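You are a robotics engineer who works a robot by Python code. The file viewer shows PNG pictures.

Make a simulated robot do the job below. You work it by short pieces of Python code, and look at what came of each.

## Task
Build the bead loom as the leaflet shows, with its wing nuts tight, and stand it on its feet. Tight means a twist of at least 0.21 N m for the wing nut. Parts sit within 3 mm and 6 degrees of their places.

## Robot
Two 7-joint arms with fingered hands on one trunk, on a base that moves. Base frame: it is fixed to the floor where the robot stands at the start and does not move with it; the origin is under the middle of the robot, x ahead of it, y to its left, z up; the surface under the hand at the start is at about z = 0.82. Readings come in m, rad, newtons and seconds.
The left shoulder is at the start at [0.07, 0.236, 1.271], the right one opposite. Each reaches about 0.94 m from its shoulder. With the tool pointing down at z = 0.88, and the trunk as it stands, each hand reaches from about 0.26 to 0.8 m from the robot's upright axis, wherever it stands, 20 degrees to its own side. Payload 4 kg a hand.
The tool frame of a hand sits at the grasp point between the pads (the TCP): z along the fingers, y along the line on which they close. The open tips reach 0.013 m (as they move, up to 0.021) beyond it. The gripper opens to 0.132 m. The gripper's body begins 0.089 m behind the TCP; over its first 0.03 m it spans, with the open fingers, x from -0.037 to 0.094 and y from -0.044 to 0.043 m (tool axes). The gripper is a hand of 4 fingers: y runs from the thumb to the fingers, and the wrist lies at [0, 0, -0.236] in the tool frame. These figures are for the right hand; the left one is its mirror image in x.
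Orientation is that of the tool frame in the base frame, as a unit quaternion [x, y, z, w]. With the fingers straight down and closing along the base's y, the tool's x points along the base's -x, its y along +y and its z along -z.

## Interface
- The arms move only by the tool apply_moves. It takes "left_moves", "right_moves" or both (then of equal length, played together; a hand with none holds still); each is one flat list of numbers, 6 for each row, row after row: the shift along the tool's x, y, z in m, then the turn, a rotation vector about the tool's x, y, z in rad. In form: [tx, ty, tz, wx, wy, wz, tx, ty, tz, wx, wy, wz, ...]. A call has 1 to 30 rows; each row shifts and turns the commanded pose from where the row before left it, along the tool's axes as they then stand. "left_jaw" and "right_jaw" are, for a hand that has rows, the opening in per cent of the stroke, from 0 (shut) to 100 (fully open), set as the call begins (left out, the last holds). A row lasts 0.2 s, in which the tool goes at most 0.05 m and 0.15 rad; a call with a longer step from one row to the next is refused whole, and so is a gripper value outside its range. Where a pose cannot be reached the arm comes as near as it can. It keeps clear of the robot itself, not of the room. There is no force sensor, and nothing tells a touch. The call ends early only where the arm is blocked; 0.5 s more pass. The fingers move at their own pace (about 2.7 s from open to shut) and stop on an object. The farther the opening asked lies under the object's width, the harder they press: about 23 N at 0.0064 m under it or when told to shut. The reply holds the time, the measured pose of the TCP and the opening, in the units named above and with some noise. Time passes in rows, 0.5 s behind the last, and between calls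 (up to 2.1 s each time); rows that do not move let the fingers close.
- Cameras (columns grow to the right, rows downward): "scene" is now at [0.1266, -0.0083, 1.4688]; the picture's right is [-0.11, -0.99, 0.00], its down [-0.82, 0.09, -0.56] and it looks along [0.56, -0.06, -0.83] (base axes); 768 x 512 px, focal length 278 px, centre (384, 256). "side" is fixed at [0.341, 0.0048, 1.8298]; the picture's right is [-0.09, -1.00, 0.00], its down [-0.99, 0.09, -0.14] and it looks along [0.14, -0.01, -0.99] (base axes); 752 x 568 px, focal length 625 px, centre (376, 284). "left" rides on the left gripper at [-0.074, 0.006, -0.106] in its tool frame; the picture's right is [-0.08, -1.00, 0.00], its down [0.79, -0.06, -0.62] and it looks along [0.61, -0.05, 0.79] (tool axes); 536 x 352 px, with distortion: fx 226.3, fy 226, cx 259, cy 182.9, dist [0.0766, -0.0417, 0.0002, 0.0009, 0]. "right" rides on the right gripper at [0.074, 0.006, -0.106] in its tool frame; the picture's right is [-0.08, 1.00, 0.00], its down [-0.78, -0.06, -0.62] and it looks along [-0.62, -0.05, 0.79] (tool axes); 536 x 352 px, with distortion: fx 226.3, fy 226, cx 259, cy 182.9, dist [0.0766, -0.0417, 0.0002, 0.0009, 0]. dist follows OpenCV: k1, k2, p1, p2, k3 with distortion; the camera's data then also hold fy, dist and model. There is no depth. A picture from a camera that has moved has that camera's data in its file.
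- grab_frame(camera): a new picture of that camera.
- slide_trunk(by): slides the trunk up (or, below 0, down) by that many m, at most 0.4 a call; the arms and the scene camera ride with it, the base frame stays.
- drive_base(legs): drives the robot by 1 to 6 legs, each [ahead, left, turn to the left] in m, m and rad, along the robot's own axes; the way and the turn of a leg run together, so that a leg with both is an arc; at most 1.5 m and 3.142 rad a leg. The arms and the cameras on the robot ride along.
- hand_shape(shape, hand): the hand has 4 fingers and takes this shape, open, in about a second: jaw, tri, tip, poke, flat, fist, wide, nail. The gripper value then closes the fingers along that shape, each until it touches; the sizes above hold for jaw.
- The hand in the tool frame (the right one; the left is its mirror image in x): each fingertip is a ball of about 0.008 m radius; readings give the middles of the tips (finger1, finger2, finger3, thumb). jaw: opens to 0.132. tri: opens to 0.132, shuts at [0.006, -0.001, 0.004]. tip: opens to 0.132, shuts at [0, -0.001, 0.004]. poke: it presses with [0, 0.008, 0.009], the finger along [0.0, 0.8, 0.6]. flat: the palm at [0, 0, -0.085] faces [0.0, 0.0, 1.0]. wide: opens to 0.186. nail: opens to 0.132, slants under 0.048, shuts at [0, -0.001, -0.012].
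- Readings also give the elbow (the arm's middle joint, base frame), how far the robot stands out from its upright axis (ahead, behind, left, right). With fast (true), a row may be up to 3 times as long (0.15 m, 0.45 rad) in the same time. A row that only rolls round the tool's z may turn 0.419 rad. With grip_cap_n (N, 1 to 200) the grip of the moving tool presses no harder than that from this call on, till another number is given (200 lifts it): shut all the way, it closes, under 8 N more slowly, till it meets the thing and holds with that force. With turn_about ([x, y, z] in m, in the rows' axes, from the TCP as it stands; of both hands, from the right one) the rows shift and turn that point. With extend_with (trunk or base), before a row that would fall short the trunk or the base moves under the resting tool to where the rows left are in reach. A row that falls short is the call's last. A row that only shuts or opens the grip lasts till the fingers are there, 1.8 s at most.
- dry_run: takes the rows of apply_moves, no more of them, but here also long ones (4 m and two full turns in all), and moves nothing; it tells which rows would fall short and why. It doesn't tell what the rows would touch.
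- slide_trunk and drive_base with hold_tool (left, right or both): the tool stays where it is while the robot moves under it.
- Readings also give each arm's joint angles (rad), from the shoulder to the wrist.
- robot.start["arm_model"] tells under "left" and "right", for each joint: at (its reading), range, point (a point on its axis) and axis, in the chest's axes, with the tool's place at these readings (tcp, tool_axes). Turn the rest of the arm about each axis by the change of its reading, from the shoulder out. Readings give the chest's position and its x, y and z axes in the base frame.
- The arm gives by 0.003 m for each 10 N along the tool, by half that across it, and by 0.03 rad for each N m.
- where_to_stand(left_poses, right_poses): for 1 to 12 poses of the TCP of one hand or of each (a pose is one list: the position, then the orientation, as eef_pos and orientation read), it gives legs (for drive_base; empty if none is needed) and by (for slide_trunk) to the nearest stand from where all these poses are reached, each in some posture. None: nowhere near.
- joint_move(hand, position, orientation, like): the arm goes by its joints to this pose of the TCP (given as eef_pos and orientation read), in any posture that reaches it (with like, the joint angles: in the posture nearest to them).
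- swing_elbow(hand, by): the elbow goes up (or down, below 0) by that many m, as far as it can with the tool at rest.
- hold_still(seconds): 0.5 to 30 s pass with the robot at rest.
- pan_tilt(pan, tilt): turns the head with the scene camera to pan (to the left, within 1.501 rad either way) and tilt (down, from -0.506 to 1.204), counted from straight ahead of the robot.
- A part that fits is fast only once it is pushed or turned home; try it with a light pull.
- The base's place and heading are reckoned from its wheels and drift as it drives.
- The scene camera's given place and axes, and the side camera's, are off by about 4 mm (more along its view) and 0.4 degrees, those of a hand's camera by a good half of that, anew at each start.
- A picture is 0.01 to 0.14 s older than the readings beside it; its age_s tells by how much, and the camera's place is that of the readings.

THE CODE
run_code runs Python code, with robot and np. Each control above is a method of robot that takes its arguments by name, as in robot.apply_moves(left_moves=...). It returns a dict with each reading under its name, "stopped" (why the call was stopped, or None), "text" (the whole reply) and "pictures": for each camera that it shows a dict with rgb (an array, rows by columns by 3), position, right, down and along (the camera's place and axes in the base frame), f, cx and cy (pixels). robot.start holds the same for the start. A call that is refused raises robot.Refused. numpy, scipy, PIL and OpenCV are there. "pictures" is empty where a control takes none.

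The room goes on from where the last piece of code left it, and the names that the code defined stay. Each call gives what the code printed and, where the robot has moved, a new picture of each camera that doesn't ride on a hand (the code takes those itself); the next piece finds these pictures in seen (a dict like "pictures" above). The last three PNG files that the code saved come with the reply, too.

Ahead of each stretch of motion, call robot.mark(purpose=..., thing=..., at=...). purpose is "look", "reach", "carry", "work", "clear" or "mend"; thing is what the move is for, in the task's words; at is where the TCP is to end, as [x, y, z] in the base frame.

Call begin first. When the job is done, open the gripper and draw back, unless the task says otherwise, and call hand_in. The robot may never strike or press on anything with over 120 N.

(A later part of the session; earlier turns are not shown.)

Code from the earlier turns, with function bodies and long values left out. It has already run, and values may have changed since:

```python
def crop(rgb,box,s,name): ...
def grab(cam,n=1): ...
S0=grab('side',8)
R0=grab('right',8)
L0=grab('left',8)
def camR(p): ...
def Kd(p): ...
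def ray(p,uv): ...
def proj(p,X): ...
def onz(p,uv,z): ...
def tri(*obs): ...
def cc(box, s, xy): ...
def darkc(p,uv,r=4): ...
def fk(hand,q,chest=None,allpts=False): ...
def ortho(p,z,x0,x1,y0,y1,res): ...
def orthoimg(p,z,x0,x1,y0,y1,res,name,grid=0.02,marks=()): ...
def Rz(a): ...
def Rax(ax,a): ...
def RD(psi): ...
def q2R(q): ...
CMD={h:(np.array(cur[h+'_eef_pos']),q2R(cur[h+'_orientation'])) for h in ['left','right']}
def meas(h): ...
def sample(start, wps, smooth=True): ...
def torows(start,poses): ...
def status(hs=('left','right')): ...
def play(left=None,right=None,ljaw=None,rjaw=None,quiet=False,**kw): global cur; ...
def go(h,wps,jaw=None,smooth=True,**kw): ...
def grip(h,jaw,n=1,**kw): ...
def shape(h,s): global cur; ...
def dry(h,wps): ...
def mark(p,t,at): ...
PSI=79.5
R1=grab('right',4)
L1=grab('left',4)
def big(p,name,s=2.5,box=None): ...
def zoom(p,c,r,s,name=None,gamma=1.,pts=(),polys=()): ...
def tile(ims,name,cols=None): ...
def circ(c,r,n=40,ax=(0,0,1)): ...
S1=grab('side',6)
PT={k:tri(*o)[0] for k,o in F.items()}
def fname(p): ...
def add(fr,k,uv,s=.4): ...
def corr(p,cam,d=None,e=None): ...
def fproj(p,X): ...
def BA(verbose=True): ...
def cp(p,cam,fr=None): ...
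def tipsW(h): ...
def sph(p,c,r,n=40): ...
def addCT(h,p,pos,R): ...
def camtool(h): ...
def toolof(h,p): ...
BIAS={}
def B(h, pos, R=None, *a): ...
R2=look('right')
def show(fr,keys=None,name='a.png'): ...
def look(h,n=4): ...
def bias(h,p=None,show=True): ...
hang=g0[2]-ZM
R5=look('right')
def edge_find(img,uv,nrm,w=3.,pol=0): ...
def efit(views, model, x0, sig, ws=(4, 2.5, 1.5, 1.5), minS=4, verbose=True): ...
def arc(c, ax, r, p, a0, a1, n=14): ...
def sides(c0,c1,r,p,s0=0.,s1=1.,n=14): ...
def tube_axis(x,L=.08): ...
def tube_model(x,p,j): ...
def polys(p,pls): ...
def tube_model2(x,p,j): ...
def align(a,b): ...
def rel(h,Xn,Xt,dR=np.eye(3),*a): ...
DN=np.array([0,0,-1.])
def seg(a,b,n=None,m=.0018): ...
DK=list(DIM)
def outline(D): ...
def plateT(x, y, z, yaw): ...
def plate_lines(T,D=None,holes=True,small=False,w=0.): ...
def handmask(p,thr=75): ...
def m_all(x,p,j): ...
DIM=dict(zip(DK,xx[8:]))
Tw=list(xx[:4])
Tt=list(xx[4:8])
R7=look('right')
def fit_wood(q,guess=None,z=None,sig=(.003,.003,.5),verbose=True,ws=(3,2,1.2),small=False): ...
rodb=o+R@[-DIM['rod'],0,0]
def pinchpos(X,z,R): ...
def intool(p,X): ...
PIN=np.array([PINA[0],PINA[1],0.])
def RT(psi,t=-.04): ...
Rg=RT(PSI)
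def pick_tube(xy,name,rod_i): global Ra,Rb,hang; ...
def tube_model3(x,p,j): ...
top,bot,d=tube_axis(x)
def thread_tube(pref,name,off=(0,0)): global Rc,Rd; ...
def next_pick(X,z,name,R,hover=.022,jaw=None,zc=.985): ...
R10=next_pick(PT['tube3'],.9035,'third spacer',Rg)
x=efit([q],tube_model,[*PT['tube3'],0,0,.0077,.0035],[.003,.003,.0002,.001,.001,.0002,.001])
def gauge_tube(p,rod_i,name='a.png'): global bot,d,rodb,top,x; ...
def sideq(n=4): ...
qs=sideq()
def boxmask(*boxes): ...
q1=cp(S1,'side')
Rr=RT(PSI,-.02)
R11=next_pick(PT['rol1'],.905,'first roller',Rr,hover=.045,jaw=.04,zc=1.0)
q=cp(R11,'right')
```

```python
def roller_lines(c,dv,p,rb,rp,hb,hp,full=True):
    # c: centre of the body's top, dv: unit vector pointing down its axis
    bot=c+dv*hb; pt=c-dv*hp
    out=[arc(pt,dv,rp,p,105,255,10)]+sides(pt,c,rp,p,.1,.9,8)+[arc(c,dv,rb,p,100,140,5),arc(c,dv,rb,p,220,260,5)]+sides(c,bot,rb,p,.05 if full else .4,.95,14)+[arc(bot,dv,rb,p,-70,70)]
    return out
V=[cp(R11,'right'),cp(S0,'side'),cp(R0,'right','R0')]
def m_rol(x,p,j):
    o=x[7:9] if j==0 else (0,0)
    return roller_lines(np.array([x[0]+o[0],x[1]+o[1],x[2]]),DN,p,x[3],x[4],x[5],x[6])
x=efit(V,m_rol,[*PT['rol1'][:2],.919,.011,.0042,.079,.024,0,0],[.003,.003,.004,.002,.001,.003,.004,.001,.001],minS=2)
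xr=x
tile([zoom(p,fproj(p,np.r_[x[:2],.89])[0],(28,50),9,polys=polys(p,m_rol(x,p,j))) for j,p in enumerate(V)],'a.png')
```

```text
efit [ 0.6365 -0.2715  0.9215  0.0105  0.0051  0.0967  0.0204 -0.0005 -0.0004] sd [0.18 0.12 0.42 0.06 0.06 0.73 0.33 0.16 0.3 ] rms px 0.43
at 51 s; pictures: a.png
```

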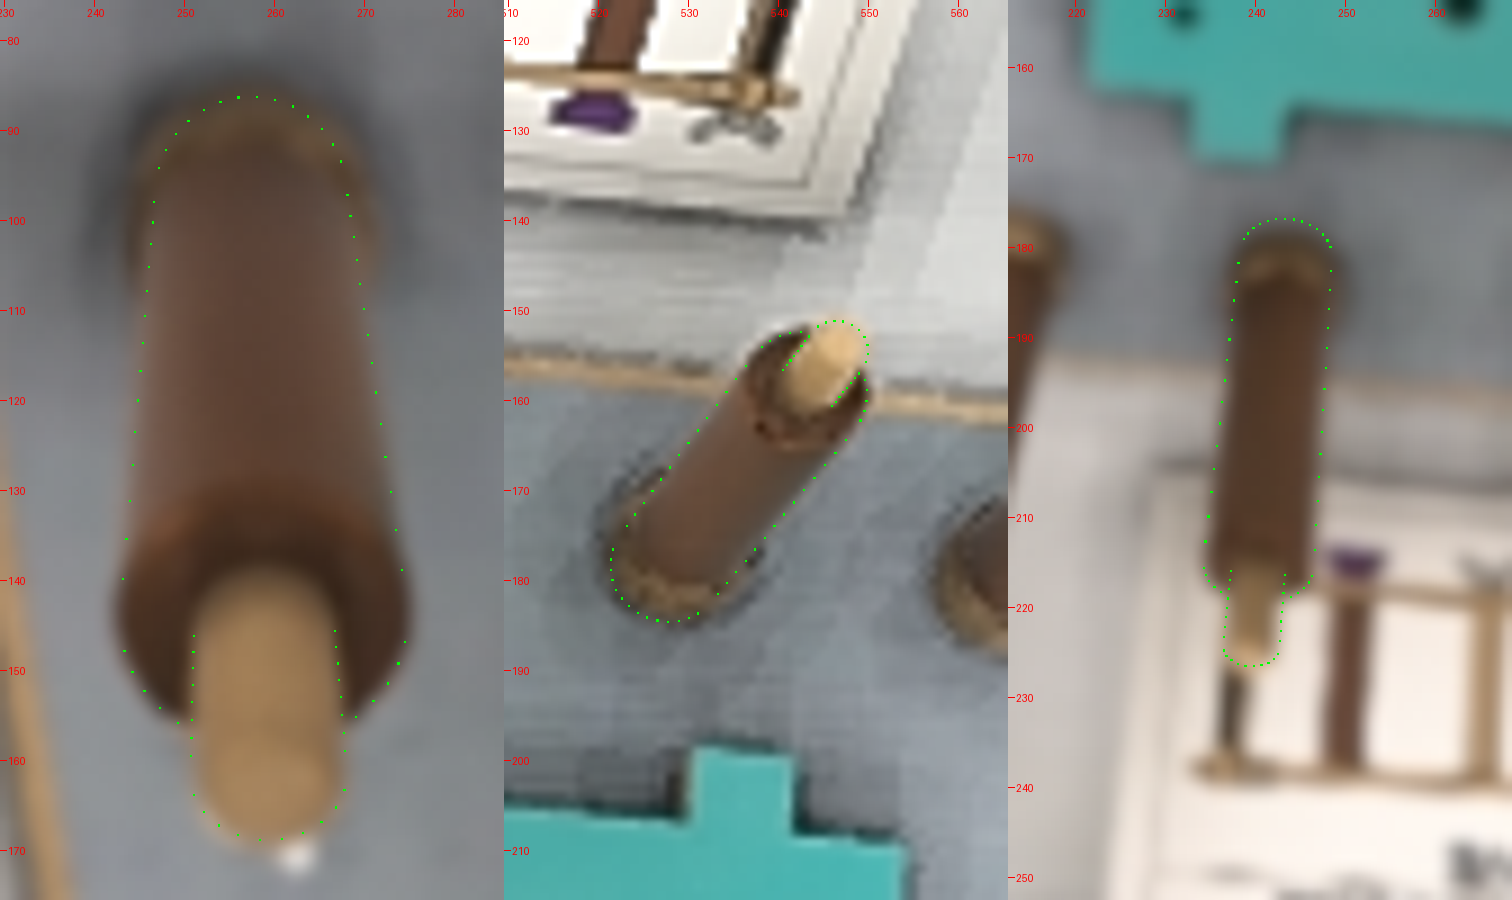

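```python
def lin(q,g=2.2):
    q=dict(q); q['img']=(q['rgb']/255.)**g*400; return q
for g in (1.,2.2):
    print('gamma',g)
    for nm,p,k in (('R2',cp(R2,'right','R2'),'t2'),('R1',cp(R1,'right','R1'),'t2'),('R11',cp(R11,'right'),'t4'),('R0',cp(R0,'right','R0'),'t4'),('S0',cp(S0,'side'),'t4'),('R11',cp(R11,'right'),'t5'),('R10',cp(R10,'right'),'t3'),('S0',cp(S0,'side'),'t1'),('R7',cp(R7,'right'),'wh1'),('L0',cp(L0,'left','L0'),'wh1')):
        c=PT[k]; r0=.0048 if k in('t2','t4','wh1') else .003
        y=efit([lin(p,g) if g>1 else p],lambda x,p,j:[circ([x[0],x[1],c[2]],x[2],24)],[c[0],c[1],r0],[.003,.003,.002],ws=(3,2,1.2),verbose=False)
        print(nm,k,np.round(y*1e3,2),'mm/px %.2f'%(np.linalg.norm(c-p['position'])/p['f']*1e3))
    p=cp(R11,'right')
    for c in (PT['rol1'],PT['rol2']):
        print(efit([lin(p,g) if g>1 else p],lambda x,p,j:[arc(np.r_[x[:2],.942],DN,x[2],p,70,290,20)],[c[0],c[1],.0048],[.003,.003,.002],ws=(3,2,1.2),verbose=False))
zoom(R11,(250,30),(35,35),12,'a.png')
```

```text
gamma 1.0
R2 t2 [587.96 -93.24   4.7 ] mm/px 0.85
R1 t2 [587.88 -93.2    4.64] mm/px 1.05
R11 t4 [ 561.66 -227.73    4.49] mm/px 1.09
R0 t4 [ 562.51 -226.73    3.83] mm/px 1.79
S0 t4 [ 562.9  -226.97    4.65] mm/px 1.66
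R11 t5 [ 559.31 -282.25    2.89] mm/px 1.00
R10 t3 [ 582.13 -162.42    2.64] mm/px 0.99
S0 t1 [605.77 -41.94   2.81] mm/px 1.64
R7 wh1 [459.38  53.42   4.7 ] mm/px 1.16
L0 wh1 [459.08  54.4    4.82] mm/px 1.55
[ 0.6359 -0.2714  0.0047]
[ 0.6275 -0.3294  0.0044]
gamma 2.2
R2 t2 [587.99 -93.25   5.12] mm/px 0.85
R1 t2 [587.88 -93.22   5.1 ] mm/px 1.05
R11 t4 [ 561.68 -227.78    5.05] mm/px 1.09
R0 t4 [ 562.58 -226.77    4.86] mm/px 1.79
S0 t4 [ 562.92 -226.96    4.94] mm/px 1.66
R11 t5 [ 559.31 -282.23    3.33] mm/px 1.00
R10 t3 [ 582.12 -162.41    3.16] mm/px 0.99
S0 t1 [605.9  -41.96   3.14] mm/px 1.64
R7 wh1 [459.38  53.47   5.19] mm/px 1.16
L0 wh1 [459.13  54.42   5.2 ] mm/px 1.55
[ 0.6359 -0.2715  0.0049]
[ 0.6269 -0.3316  0.0062]
at 51 s; pictures: a.png
```

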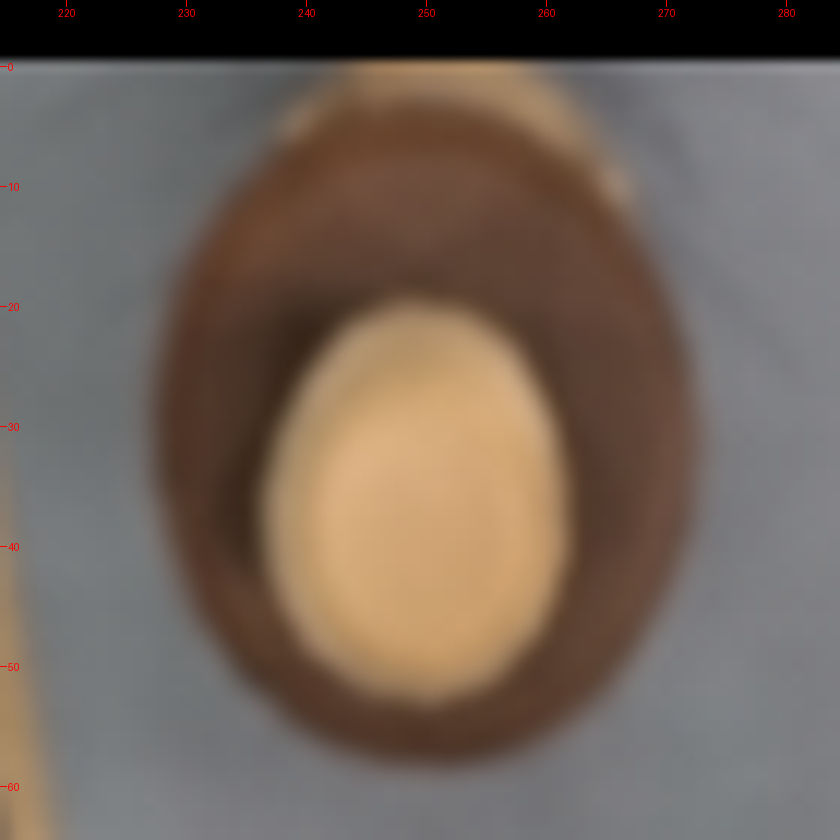

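```python
_efit=efit
def efit(views,*a,**k): return _efit([p if 'img' in p else lin(p) for p in views],*a,**k)
V=[cp(S1,'side'),cp(R0,'right','R0'),cp(L0,'left','L0'),cp(R5,'right','R5'),cp(S0,'side'),cp(R1,'right','R1'),cp(R0,'right','R0')]
for p in V: p['mask']=handmask(p)
xx=efit(V,m_all,Tw+Tt+[DIM[k] for k in DK],[.001,.001,.0003,.3]*2+[.002]*len(DK),ws=(2,1.5,1.2))
DIM=dict(zip(DK,xx[8:])); print({k:round(float(v)*1e3,1) for k,v in DIM.items()}); Tt=list(xx[4:8]); Tw=list(xx[:4])
qs=sideq(); Tw=fit_wood(qs)
q=cp(R11,'right')
def rol_top(x,p,j): 
    L=roller_lines(np.array([x[0],x[1],x[2]]),DN,p,x[3],x[4],.079,x[5]); return L[:-1]
x=efit([q],rol_top,[.636,-.2719,.9205,.0107,.0049,.0215],[.003,.003,.0005,.001,.0005,.001],minS=2)
RBODY,RPIN,HP=x[3],x[4],x[5]; ZRT=x[2]
def pick_roller(xy,name,s):
    global Ra,Rb,dtop
    tg=pinchpos(xy,.9125,Rr); mark('reach',name,tg)
    go('right',[B('right',tg,Rr,.012)],jaw=.033)
    grip('right',0,grip_cap_n=12)
    Ra=look('right');bias('right',Ra); g0=Ra['tool'][0].copy(); dtop=ZRT-g0[2]
    o,R=plateT(*Tw); hole=o+R@[s*DIM['ru'],DIM['rv'],0]
    tg=pinchpos(hole,Tw[2]+.079-dtop+.009+.005,Rr); zc=.9411+.088-dtop+.012
    mark('carry',name,tg-[0,0,.014])
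    pre=tg+R[:,1]*.05
    go('right',[B('right',g0+[0,0,.025],None,.012),B('right',[g0[0]-.04,g0[1]+.03,g0[2]+.05],None,.03),B('right',pre+[.02,0,.03],None,.04),B('right',tg+R[:,1]*.015+[0,0,.02],None,.025),B('right',tg+[0,0,.008],None,.012),B('right',tg,None,.006)])
    Rb=look('right');bias('right',Rb)
print(Tw,x)
zoom(R11,(258,130),(40,55),9,'a.png',polys=polys(q,rol_top(x,q,0)))
```

```text
efit [  0.4388  -0.0105   0.8412 -10.6804   0.5834  -0.1616   0.8438 169.3672   0.1395   0.0178   0.101    0.1189   0.014    0.03     0.1075   0.0599   0.1181
   0.1287   0.0099   0.1221   0.0679   0.008    0.005    0.0032] sd [ 0.11  0.04  0.06 16.47  0.1   0.05  0.1  31.06  0.04  0.11  0.1   0.1   0.09  0.11  0.04  0.13  0.1   0.11  0.12  0.12  0.06  0.11  0.04  0.07] rms px 0.24
{'L': 139.5, 'b': 17.8, 't1': 101.0, 't2': 118.9, 'th': 14.0, 'c': 30.0, 'p': 107.5, 'H': 59.9, 'n1': 118.1, 'n2': 128.7, 'nd': 9.9, 'rod': 122.1, 'ru': 67.9, 'rv': 8.0, 'rr': 5.0, 'hr': 3.2}
efit [  0.439   -0.0118 -10.5163] sd [ 0.07  0.07 40.01] rms px 0.22
efit [ 0.6361 -0.2712  0.9205  0.0107  0.005   0.0209] sd [0.08 0.31 0.5  0.07 0.06 0.34] rms px 0.25
[np.float64(0.43896840266191156), np.float64(-0.011792680866380485), np.float64(0.8412304961276486), np.float64(-10.516312884019168)] [ 0.6361 -0.2712  0.9205  0.0107  0.005   0.0209]
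at 51 s; pictures: a.png
```

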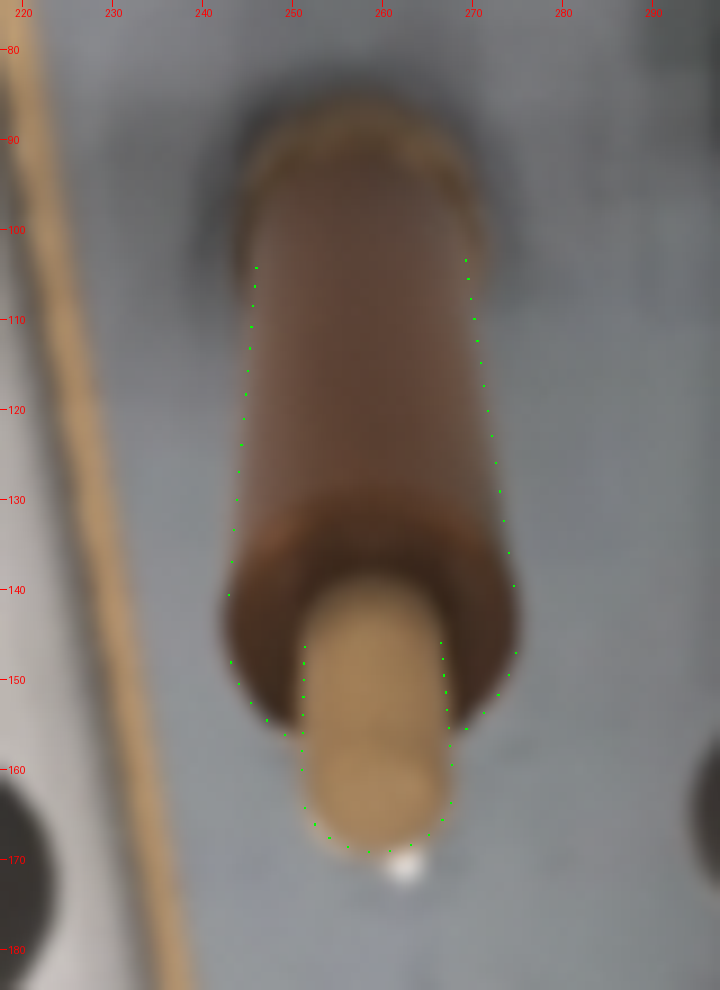

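```python
def pick_roller(xy,name,s):
    global Ra,Rb,dtop
    tg=pinchpos(xy,.9125,Rr); mark('reach',name,tg)
    go('right',[B('right',tg,Rr,.012)],jaw=.033)
    grip('right',0,grip_cap_n=12)
    Ra=look('right');bias('right',Ra); g0=Ra['tool'][0].copy(); dtop=ZRT-g0[2]
    o,R=plateT(*Tw); hole=o+R@[s*DIM['ru'],DIM['rv'],0]
    tg=pinchpos(hole,Tw[2]+.079-dtop+.009+.005,Rr)
    mark('carry',name,tg-[0,0,.014])
    pre=tg+R[:,1]*.05
    go('right',[B('right',g0+[0,0,.025],None,.012),B('right',[g0[0]-.03,g0[1]+.03,g0[2]+.06],None,.03),B('right',pre+[.01,0,.045],None,.04),B('right',tg+R[:,1]*.012+[0,0,.028],None,.025),B('right',tg+[0,0,.008],None,.012),B('right',tg,None,.006)])
    Rb=look('right');bias('right',Rb)
def rol_axis(x):
    c=np.array(x[:3]); d=np.array([x[3],x[4],-1.]); d/=np.linalg.norm(d); return c,d
def rol_model(x,p,j):
    c,d=rol_axis(x); L=roller_lines(c,d,p,RBODY,RPIN,x[5],HP,False); return L[:3]+[arc(c,d,RBODY,p,122,145,4),arc(c,d,RBODY,p,215,238,4)]+L[5:]
def gauge_roller(p,s,name='a.png',L=.079):
    global c,d,hole,x,tip
    q=cp(p,'right'); q['mask']=handmask(q,60)
    o,R=plateT(*fit_wood(q)); hole=o+R@[s*DIM['ru'],DIM['rv'],0]
    t,Rt=p['tool']; c0=t+Rt@PIN+[0,0,dtop]
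    q2=dict(q);del q2['mask']
    x=efit([q2],rol_model,[*c0,0,0,L],[.003,.003,.0003,.1,.1,.0001],ws=(4,2,1.2,1.2),minS=2); c,d=rol_axis(x); tip=c+d*(L+.008)
    print('hole',hole,'top',c,'tip',tip,'dir',d,'off mm',(tip-hole)*1e3)
    zoom(p,(255,115),(70,115),6,name,polys=polys(q,plate_lines((o,R))+rol_model(x,q,0)))
pick_roller(x[:2],'first roller',-1)
gauge_roller(Rb,-1)
Lb=look('left');Cb=grab('scene',6); ql=cp(L1,'left','L1'); ql['rgb']=Lb['rgb']; qc=cp(Cb,'scene')
def low_lines(p,L=.079): return sides(c,c+d*L,RBODY,p,.3,1)+[arc(c+d*L,d,RBODY,p,-90,90),arc(c+d*(L+.008),d,.005,p,-90,90),circ(hole,.0052,16)]
tile([zoom(Lb,proj(ql,tip),(25,30),14,polys=polys(ql,low_lines(ql))),zoom(Cb,proj(qc,tip),(25,30),14,polys=polys(qc,low_lines(qc)))],'b.png')
```

```text
right t=53.1 pos [ 0.6375 -0.2709  0.9111] err mm [-0.2  0.1 -0.1] rot mrad [ 0.5 -2.9  0.9] open 0.0331 q [1.799, 0.49, -2.192, 1.232, -1.15, 0.37, -0.634]
right t=54.6 pos [ 0.6376 -0.2708  0.911 ] err mm [-0.1  0.2 -0.2] rot mrad [ 0.5 -2.9  0.9] open 0.0179 q [1.799, 0.49, -2.192, 1.232, -1.15, 0.37, -0.634]
right tool [ 0.6375 -0.2709  0.912 ] bias mm [-0.11  0.17  0.81] mrad [ 0.7 -2.4  1.2] cam-eef [0.4 0.2 1.7]
right t=59.7 pos [0.4585 0.0538 0.926 ] err mm [-1.6  0.4  1. ] rot mrad [ 0.5 -2.9  0.9] open 0.0171 q [1.789, 0.028, -1.925, 1.67, -1.196, 0.197, 0.251]
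right tool [0.4595 0.0535 0.9259] bias mm [-0.61  0.14  0.96] mrad [ 1.4 -3.5 -0.3] cam-eef [ 2.  -0.5 -0.3]
efit [  0.4393  -0.0122 -10.6763] sd [ 0.06  0.03 36.14] rms px 0.20
efit [ 0.46    0.0523  0.9357 -0.0033 -0.0049  0.079 ] sd [0.11 0.41 0.46 1.35 3.93 0.1 ] rms px 0.25
hole [0.4598 0.053  0.8412] top [0.46   0.0523 0.9357] tip [0.4597 0.0519 0.8487] dir [-0.0033 -0.0049 -1.    ] off mm [-0.0826 -1.1112  7.4246]
at 60 s; pictures: scene, side, a.png, b.png
```

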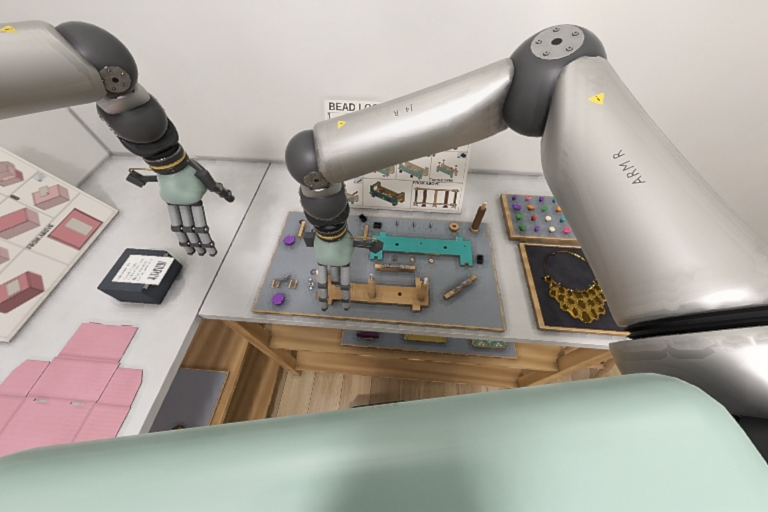

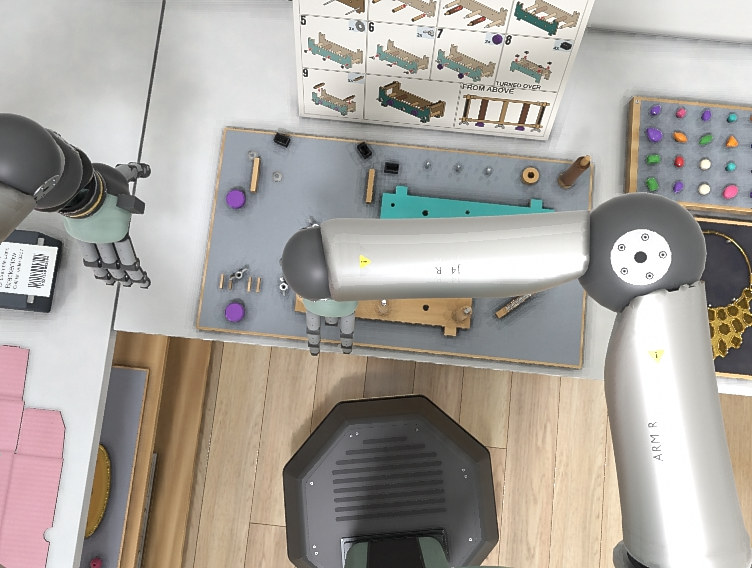

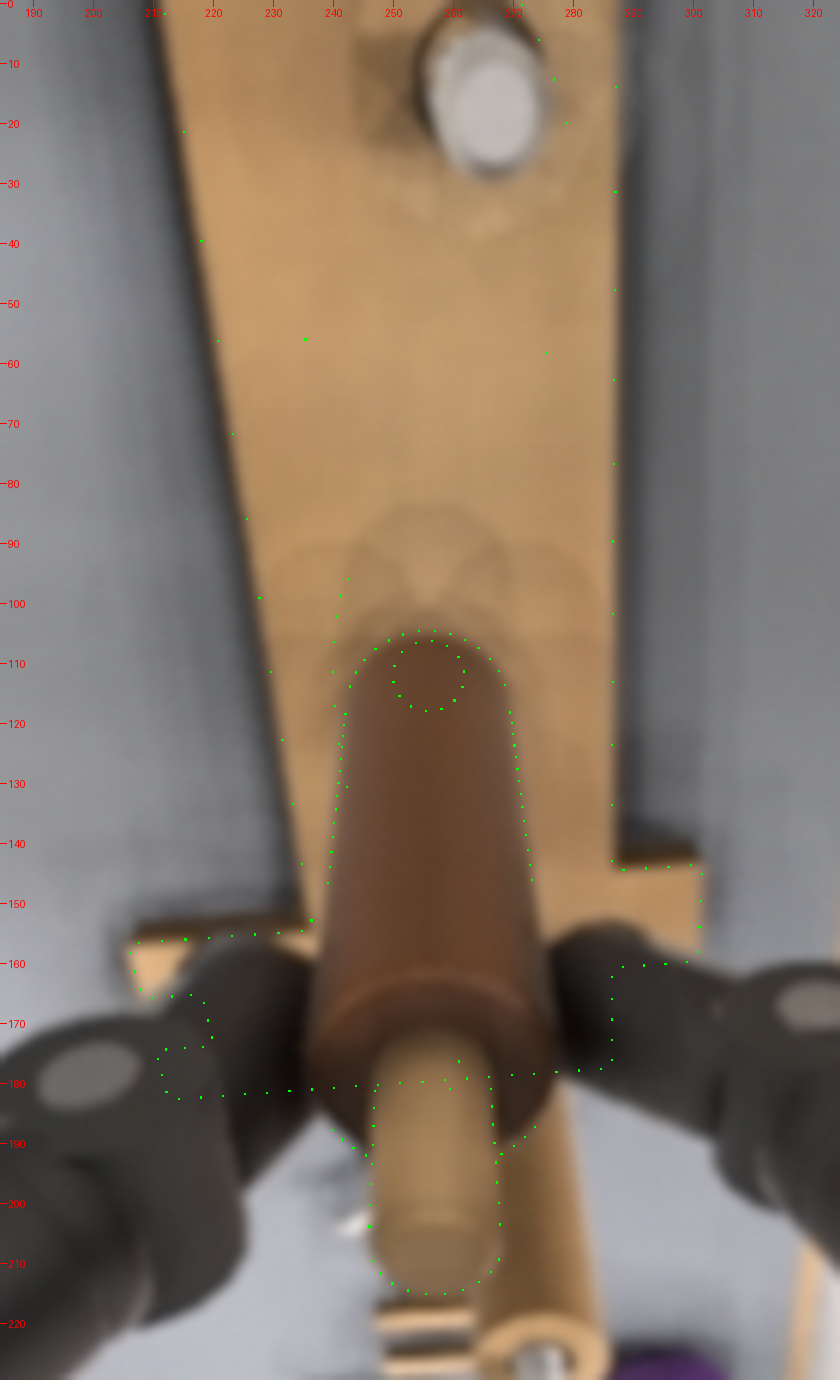

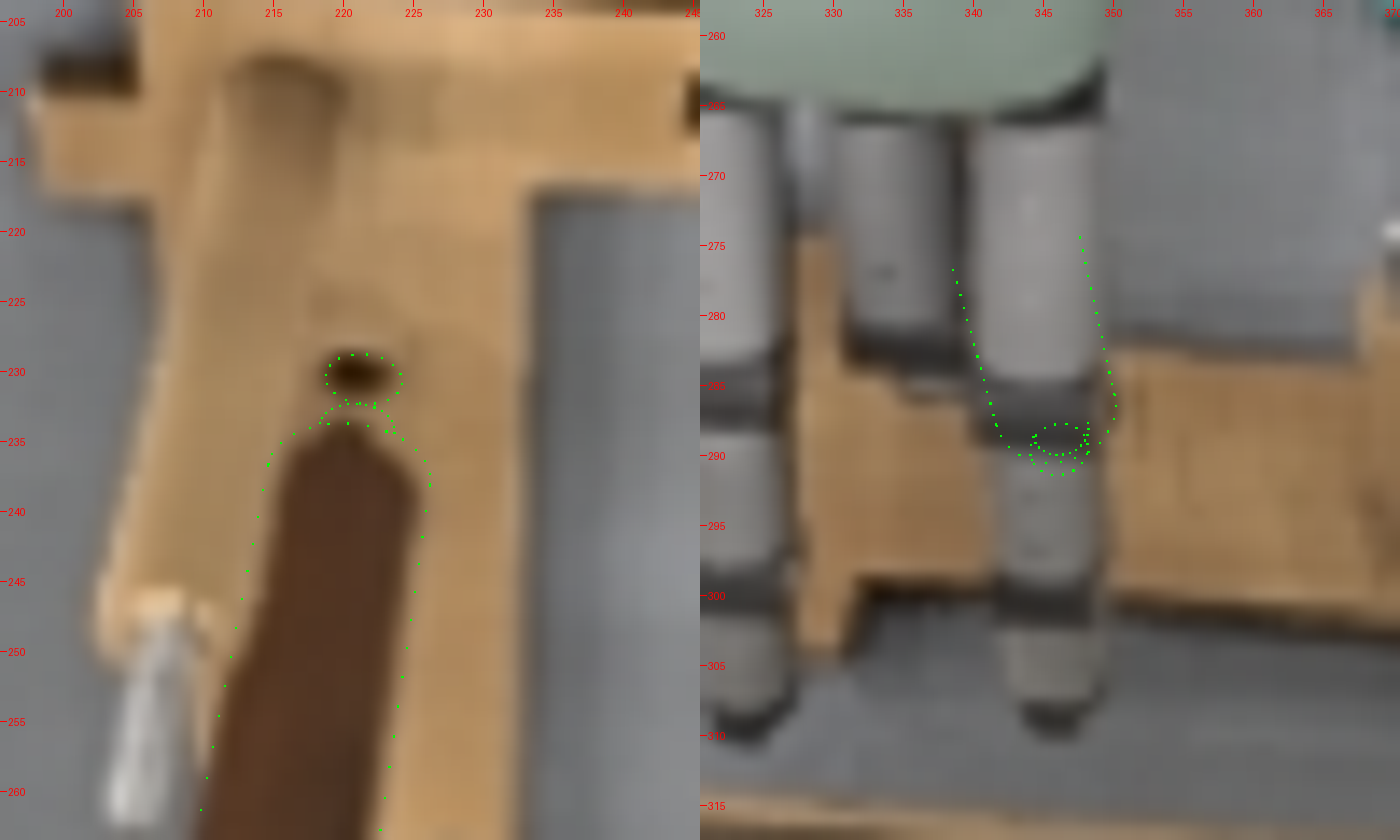

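```python
dR=align(d,DN)
go('right',[rel('right',tip,hole+[0,.0001,.004],dR,.003),rel('right',tip,hole+[0,.0001,-.0075],dR,.0025)],smooth=False)
Rc=look('right');bias('right',Rc); gauge_roller(Rc,-1)
Lb=look('left'); ql['rgb']=Lb['rgb']; zoom(Lb,proj(ql,tip),(25,30),14,'b.png',polys=polys(ql,low_lines(ql)))
```

```text
right t=61.5 pos [0.4577 0.0538 0.9104] err mm [-2.2 -0.4  0.4] rot mrad [-4.3  0.3  0.9] open 0.0171 q [1.761, 0.019, -1.943, 1.653, -1.18, 0.175, 0.244]
right tool [0.4587 0.0541 0.9102] bias mm [-1.23 -0.13  0.19] mrad [-5.   0.2  1.4] cam-eef [ 1.2  0.3 -1.1]
efit [  0.4386  -0.0125 -10.5739] sd [ 0.1   0.1  89.13] rms px 0.14
efit [ 0.4592  0.0531  0.9195 -0.0028 -0.0021  0.079 ] sd [0.11 0.42 0.46 1.52 3.91 0.1 ] rms px 0.21
hole [0.4589 0.0527 0.8412] top [0.4592 0.0531 0.9195] tip [0.459  0.0529 0.8325] dir [-0.0028 -0.0021 -1.    ] off mm [ 0.0772  0.161  -8.7448]
at 62 s; pictures: scene, side, a.png, b.png
```

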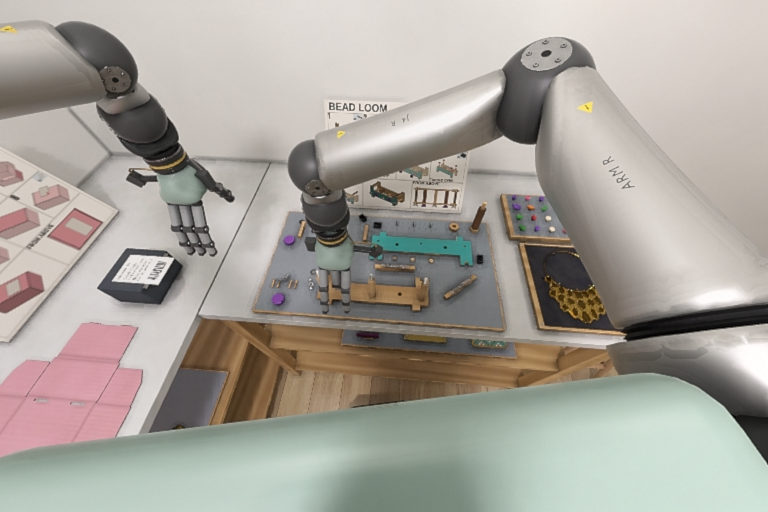

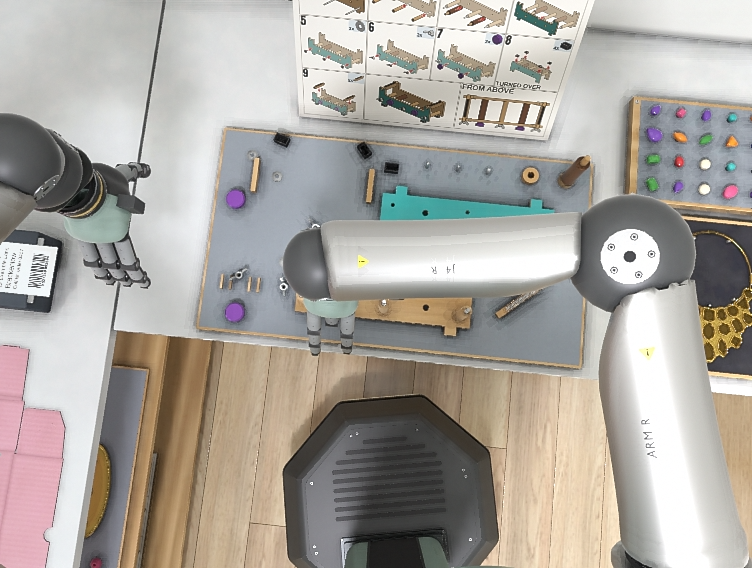

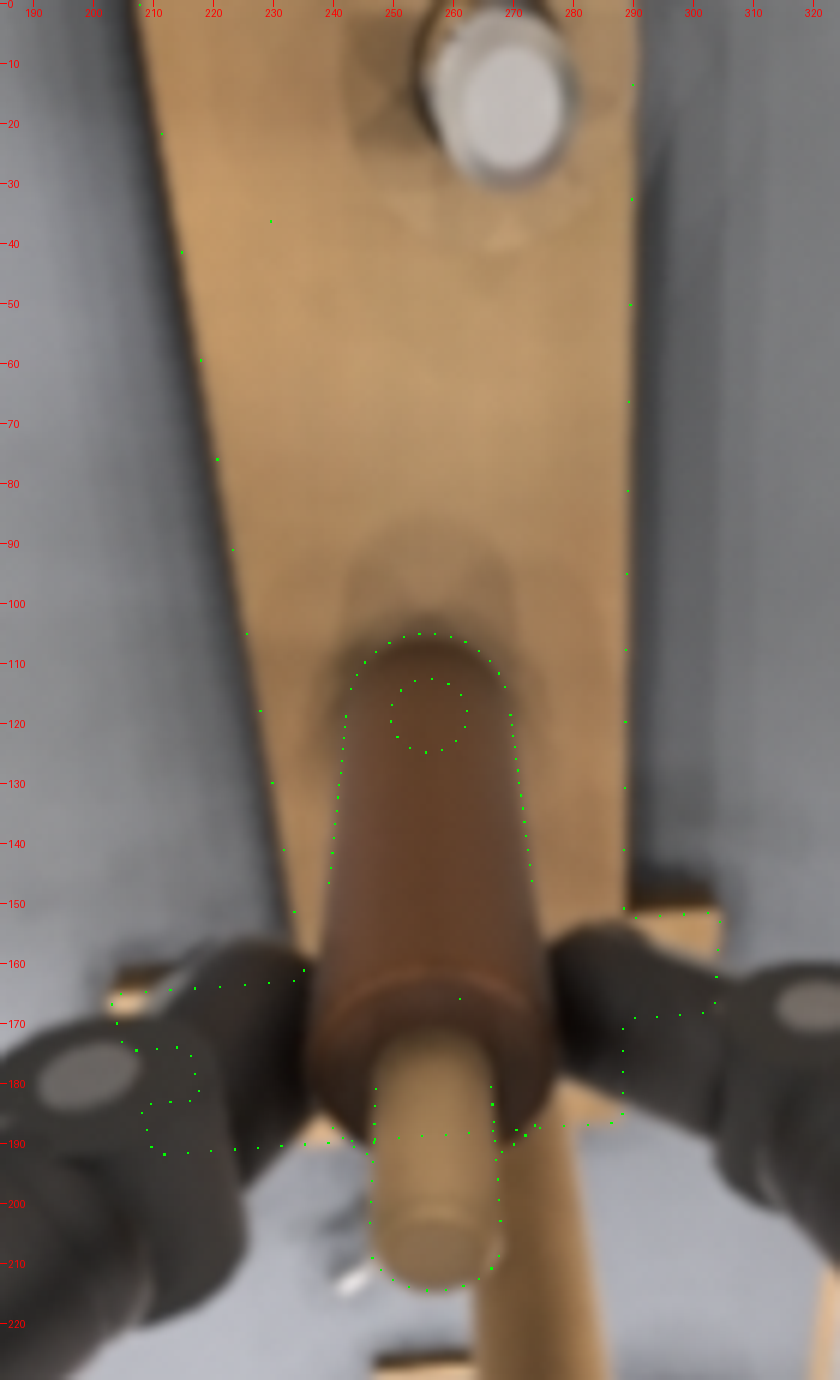

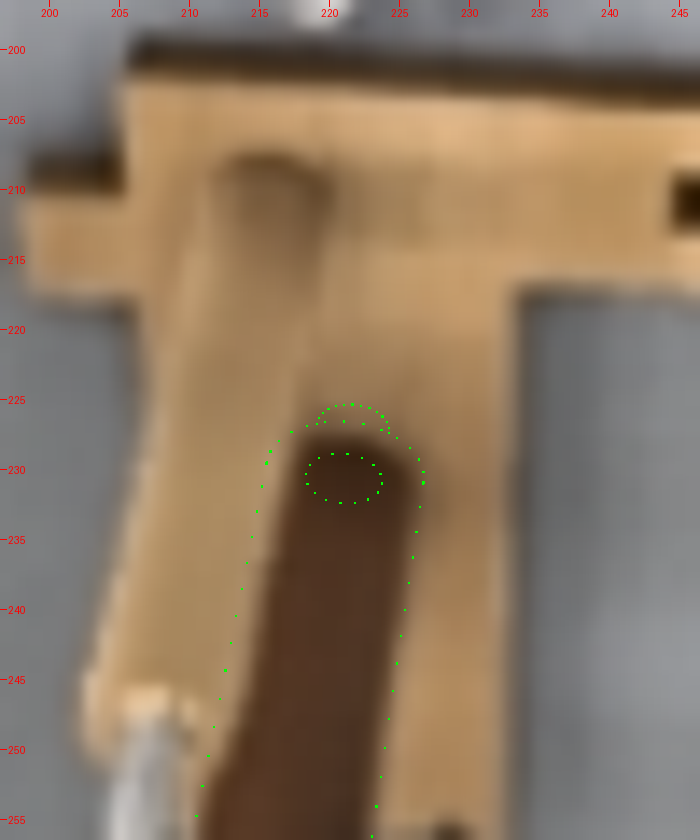

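```python
def seat_release(name,dz=.0018,jaw=.04):
    global Rd,Re
    p,R=CMD['right']; go('right',[(p-[0,0,dz],None,.002)],smooth=False); Rd=look('right');bias('right',Rd)
    mark('clear',name,CMD['right'][0]+[0,0,.05]); grip('right',jaw); Re=look('right');bias('right',Re)
seat_release('first roller')
R11=next_pick(PT['rol2'],.905,'second roller',Rr,hover=.045,jaw=.04,zc=1.0)
q=cp(R11,'right')
x=efit([q],rol_top,[*PT['rol2'][:2],ZRT,RBODY,RPIN,HP],[.003,.003,.0002,.0001,.0001,.0003],minS=2)
tile([zoom(Rd,(258,155),(45,70),6),zoom(Re,(258,155),(45,70),6),zoom(R11,(258,155),(45,70),6,polys=polys(q,rol_top(x,q,0)))],'a.png')
```

```text
right t=62.0 pos [0.4595 0.0535 0.9093] err mm [-0.4 -0.7  1.1] rot mrad [-4.3  0.3  0.9] open 0.0174 q [1.759, 0.017, -1.944, 1.653, -1.178, 0.173, 0.244]
right tool [0.4591 0.0538 0.9092] bias mm [-0.77 -0.42  0.91] mrad [-4.5  1.5  0.5] cam-eef [-0.8 -0.  -0.3]
right t=63.5 pos [0.4593 0.0536 0.9099] err mm [-0.6 -0.6  1.7] rot mrad [-4.3  0.3  0.9] open 0.0401 q [1.758, 0.019, -1.946, 1.655, -1.178, 0.171, 0.244]
right tool [0.4589 0.0537 0.9093] bias mm [-1.   -0.57  1.1 ] mrad [-4.6  1.   0.2] cam-eef [-1.  -0.4 -0.9]
right t=67.4 pos [ 0.6289 -0.3304  0.9504] err mm [ 0.4 -0.4  1.5] rot mrad [-0.  -1.2  0.7] open 0.0401 q [1.911, 0.592, -2.279, 1.279, -1.161, 0.428, -0.716]
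right tool [ 0.6283 -0.3304  0.95  ] bias mm [-0.25 -0.47  1.09] mrad [ 1.  -0.8  1.5] cam-eef [-0.7 -0.2 -0.6]
efit [ 0.6259 -0.3301  0.9205  0.0107  0.0049  0.0208] sd [0.05 0.18 0.2  0.05 0.05 0.24] rms px 0.28
at 67 s; pictures: scene, side, a.png
```

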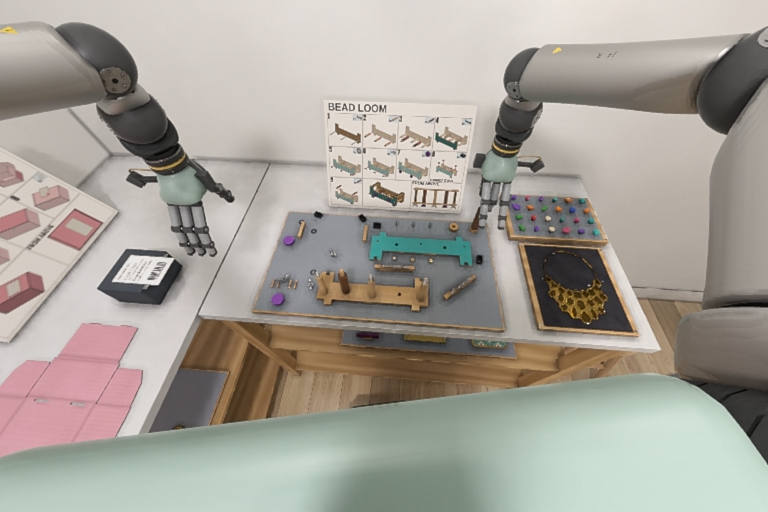

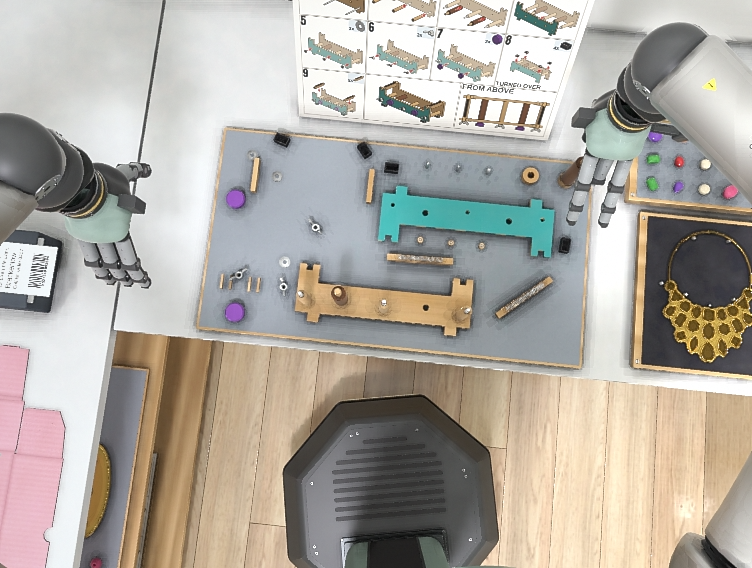

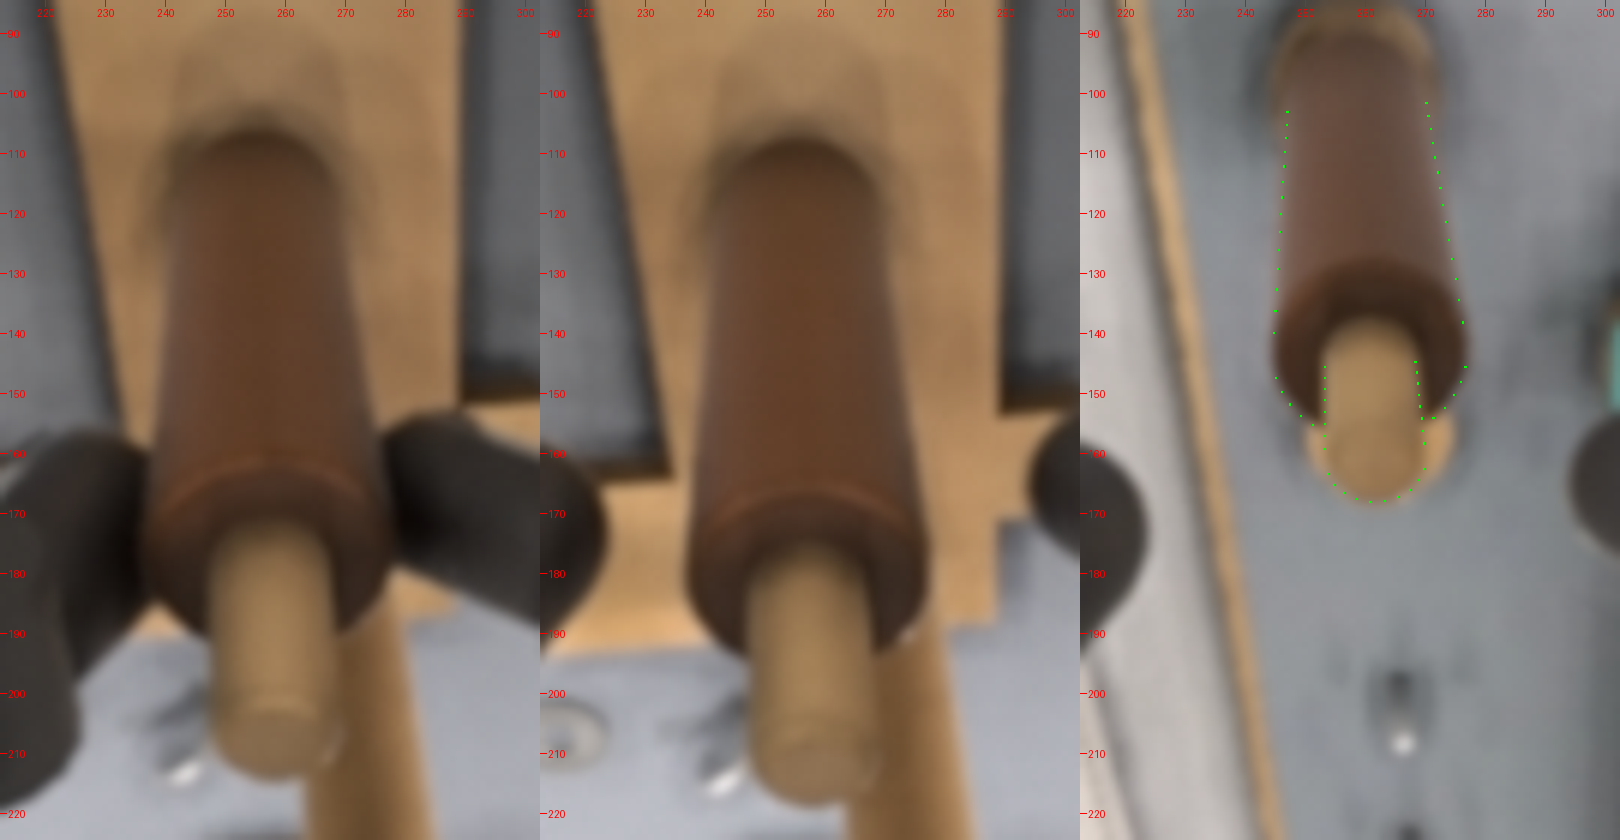

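```python
Tw=fit_wood(sideq())
pick_roller(x[:2],'second roller',1)
gauge_roller(Rb,1)
```

```text
efit [  0.439   -0.0118 -10.5054] sd [ 0.07  0.07 41.03] rms px 0.27
right t=68.9 pos [ 0.6258 -0.329   0.9117] err mm [-1.   0.6  0.3] rot mrad [ 2.8 -2.1  1.4] open 0.0334 q [1.812, 0.606, -2.211, 1.253, -1.154, 0.354, -0.731]
right t=70.6 pos [ 0.6259 -0.3291  0.9117] err mm [-0.9  0.5  0.3] rot mrad [ 2.8 -2.1  1.4] open 0.0175 q [1.812, 0.606, -2.211, 1.253, -1.154, 0.354, -0.731]
right tool [ 0.626  -0.3294  0.9123] bias mm [-0.76  0.18  0.84] mrad [ 3.2 -1.6  0.7] cam-eef [0.3 0.2 1. ]
right t=75.2 pos [ 0.4336 -0.0801  0.9248] err mm [-2.3  0.  -0.3] rot mrad [-2.9 -1.6 -0.1] open 0.0174 q [1.829, 0.393, -1.99, 2.021, -1.18, 0.094, 0.208]
right tool [ 0.4343 -0.0801  0.9254] bias mm [-1.65 -0.01  0.28] mrad [-1.6 -1.6 -0.1] cam-eef [0.5 0.5 0.5]
efit [  0.4383  -0.0133 -10.6436] sd [ 0.05  0.04 25.49] rms px 0.18
efit [ 0.4322 -0.0819  0.9356  0.0294 -0.0079  0.079 ] sd [0.12 0.47 0.52 1.38 4.51 0.1 ] rms px 0.32
hole [ 0.4337 -0.0815  0.8412] top [ 0.4322 -0.0819  0.9356] tip [ 0.4348 -0.0826  0.8487] dir [ 0.0294 -0.0079 -0.9995] off mm [ 1.0797 -1.1238  7.4332]
at 75 s; pictures: scene, side, a.png
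```

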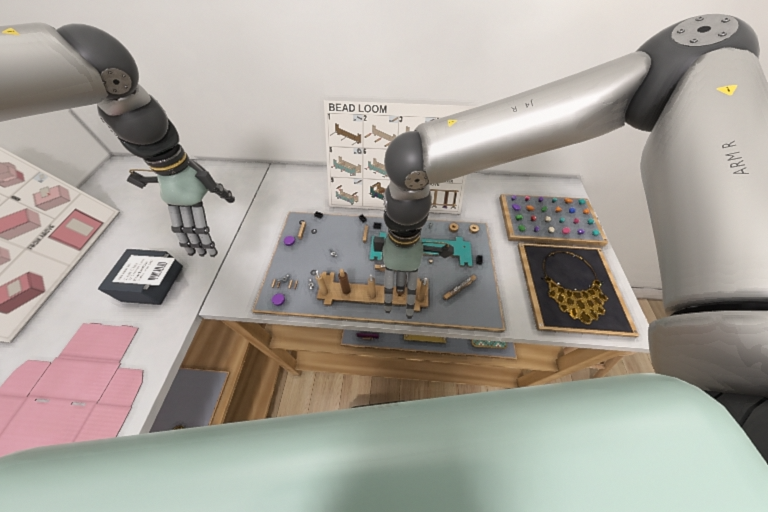

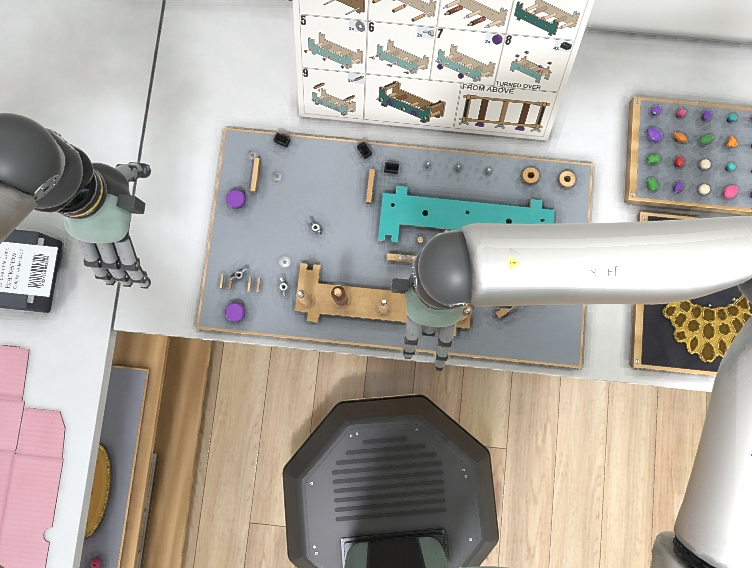

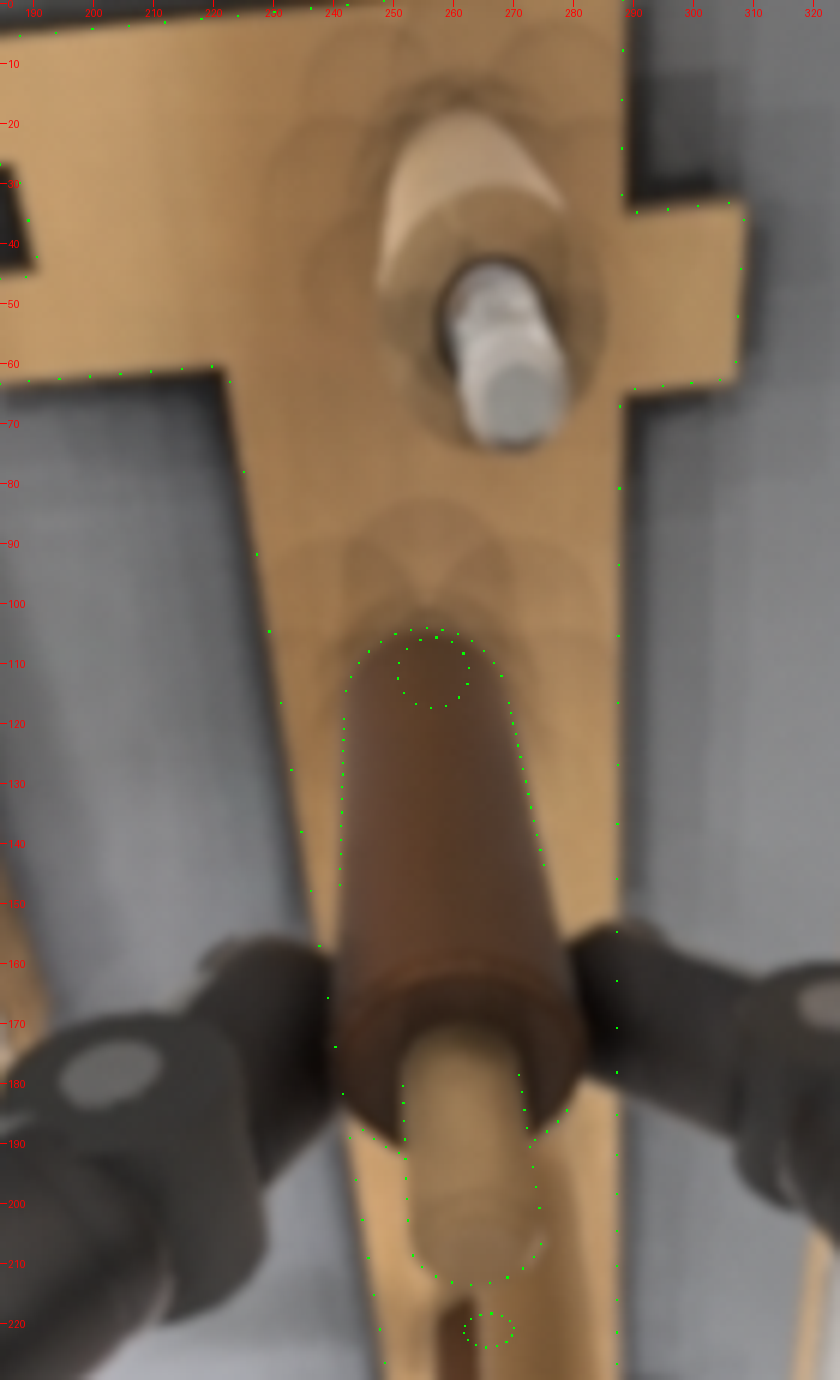

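```python
dR=align(d,DN)
go('right',[rel('right',tip,hole+[.0003,.0001,.004],dR,.002,.016),rel('right',tip,hole+[.0003,.0001,-.0075],dR,.0025)],smooth=False)
Rc=look('right');bias('right',Rc); gauge_roller(Rc,1)
```

```text
right t=77.1 pos [ 0.4361 -0.0798  0.9104] err mm [-1.3 -0.3  0.2] rot mrad [ 0.3 -3.6 -1.7] open 0.0174 q [1.796, 0.393, -2.002, 1.983, -1.162, 0.099, 0.169]
right tool [ 0.4359 -0.0796  0.911 ] bias mm [-1.52 -0.12  0.83] mrad [ 2.5 -3.4 -1.2] cam-eef [-1.2  0.6  1.2]
efit [  0.4384  -0.0126 -10.6532] sd [ 0.05  0.04 25.35] rms px 0.21
efit [ 0.4344 -0.0803  0.9197 -0.0071 -0.0247  0.079 ] sd [0.09 0.39 0.42 1.64 4.83 0.1 ] rms px 0.25
hole [ 0.4337 -0.0808  0.8412] top [ 0.4344 -0.0803  0.9197] tip [ 0.4337 -0.0824  0.8327] dir [-0.0071 -0.0247 -0.9997] off mm [ 0.0246 -1.608  -8.499 ]
at 77 s; pictures: scene, side, a.png
```

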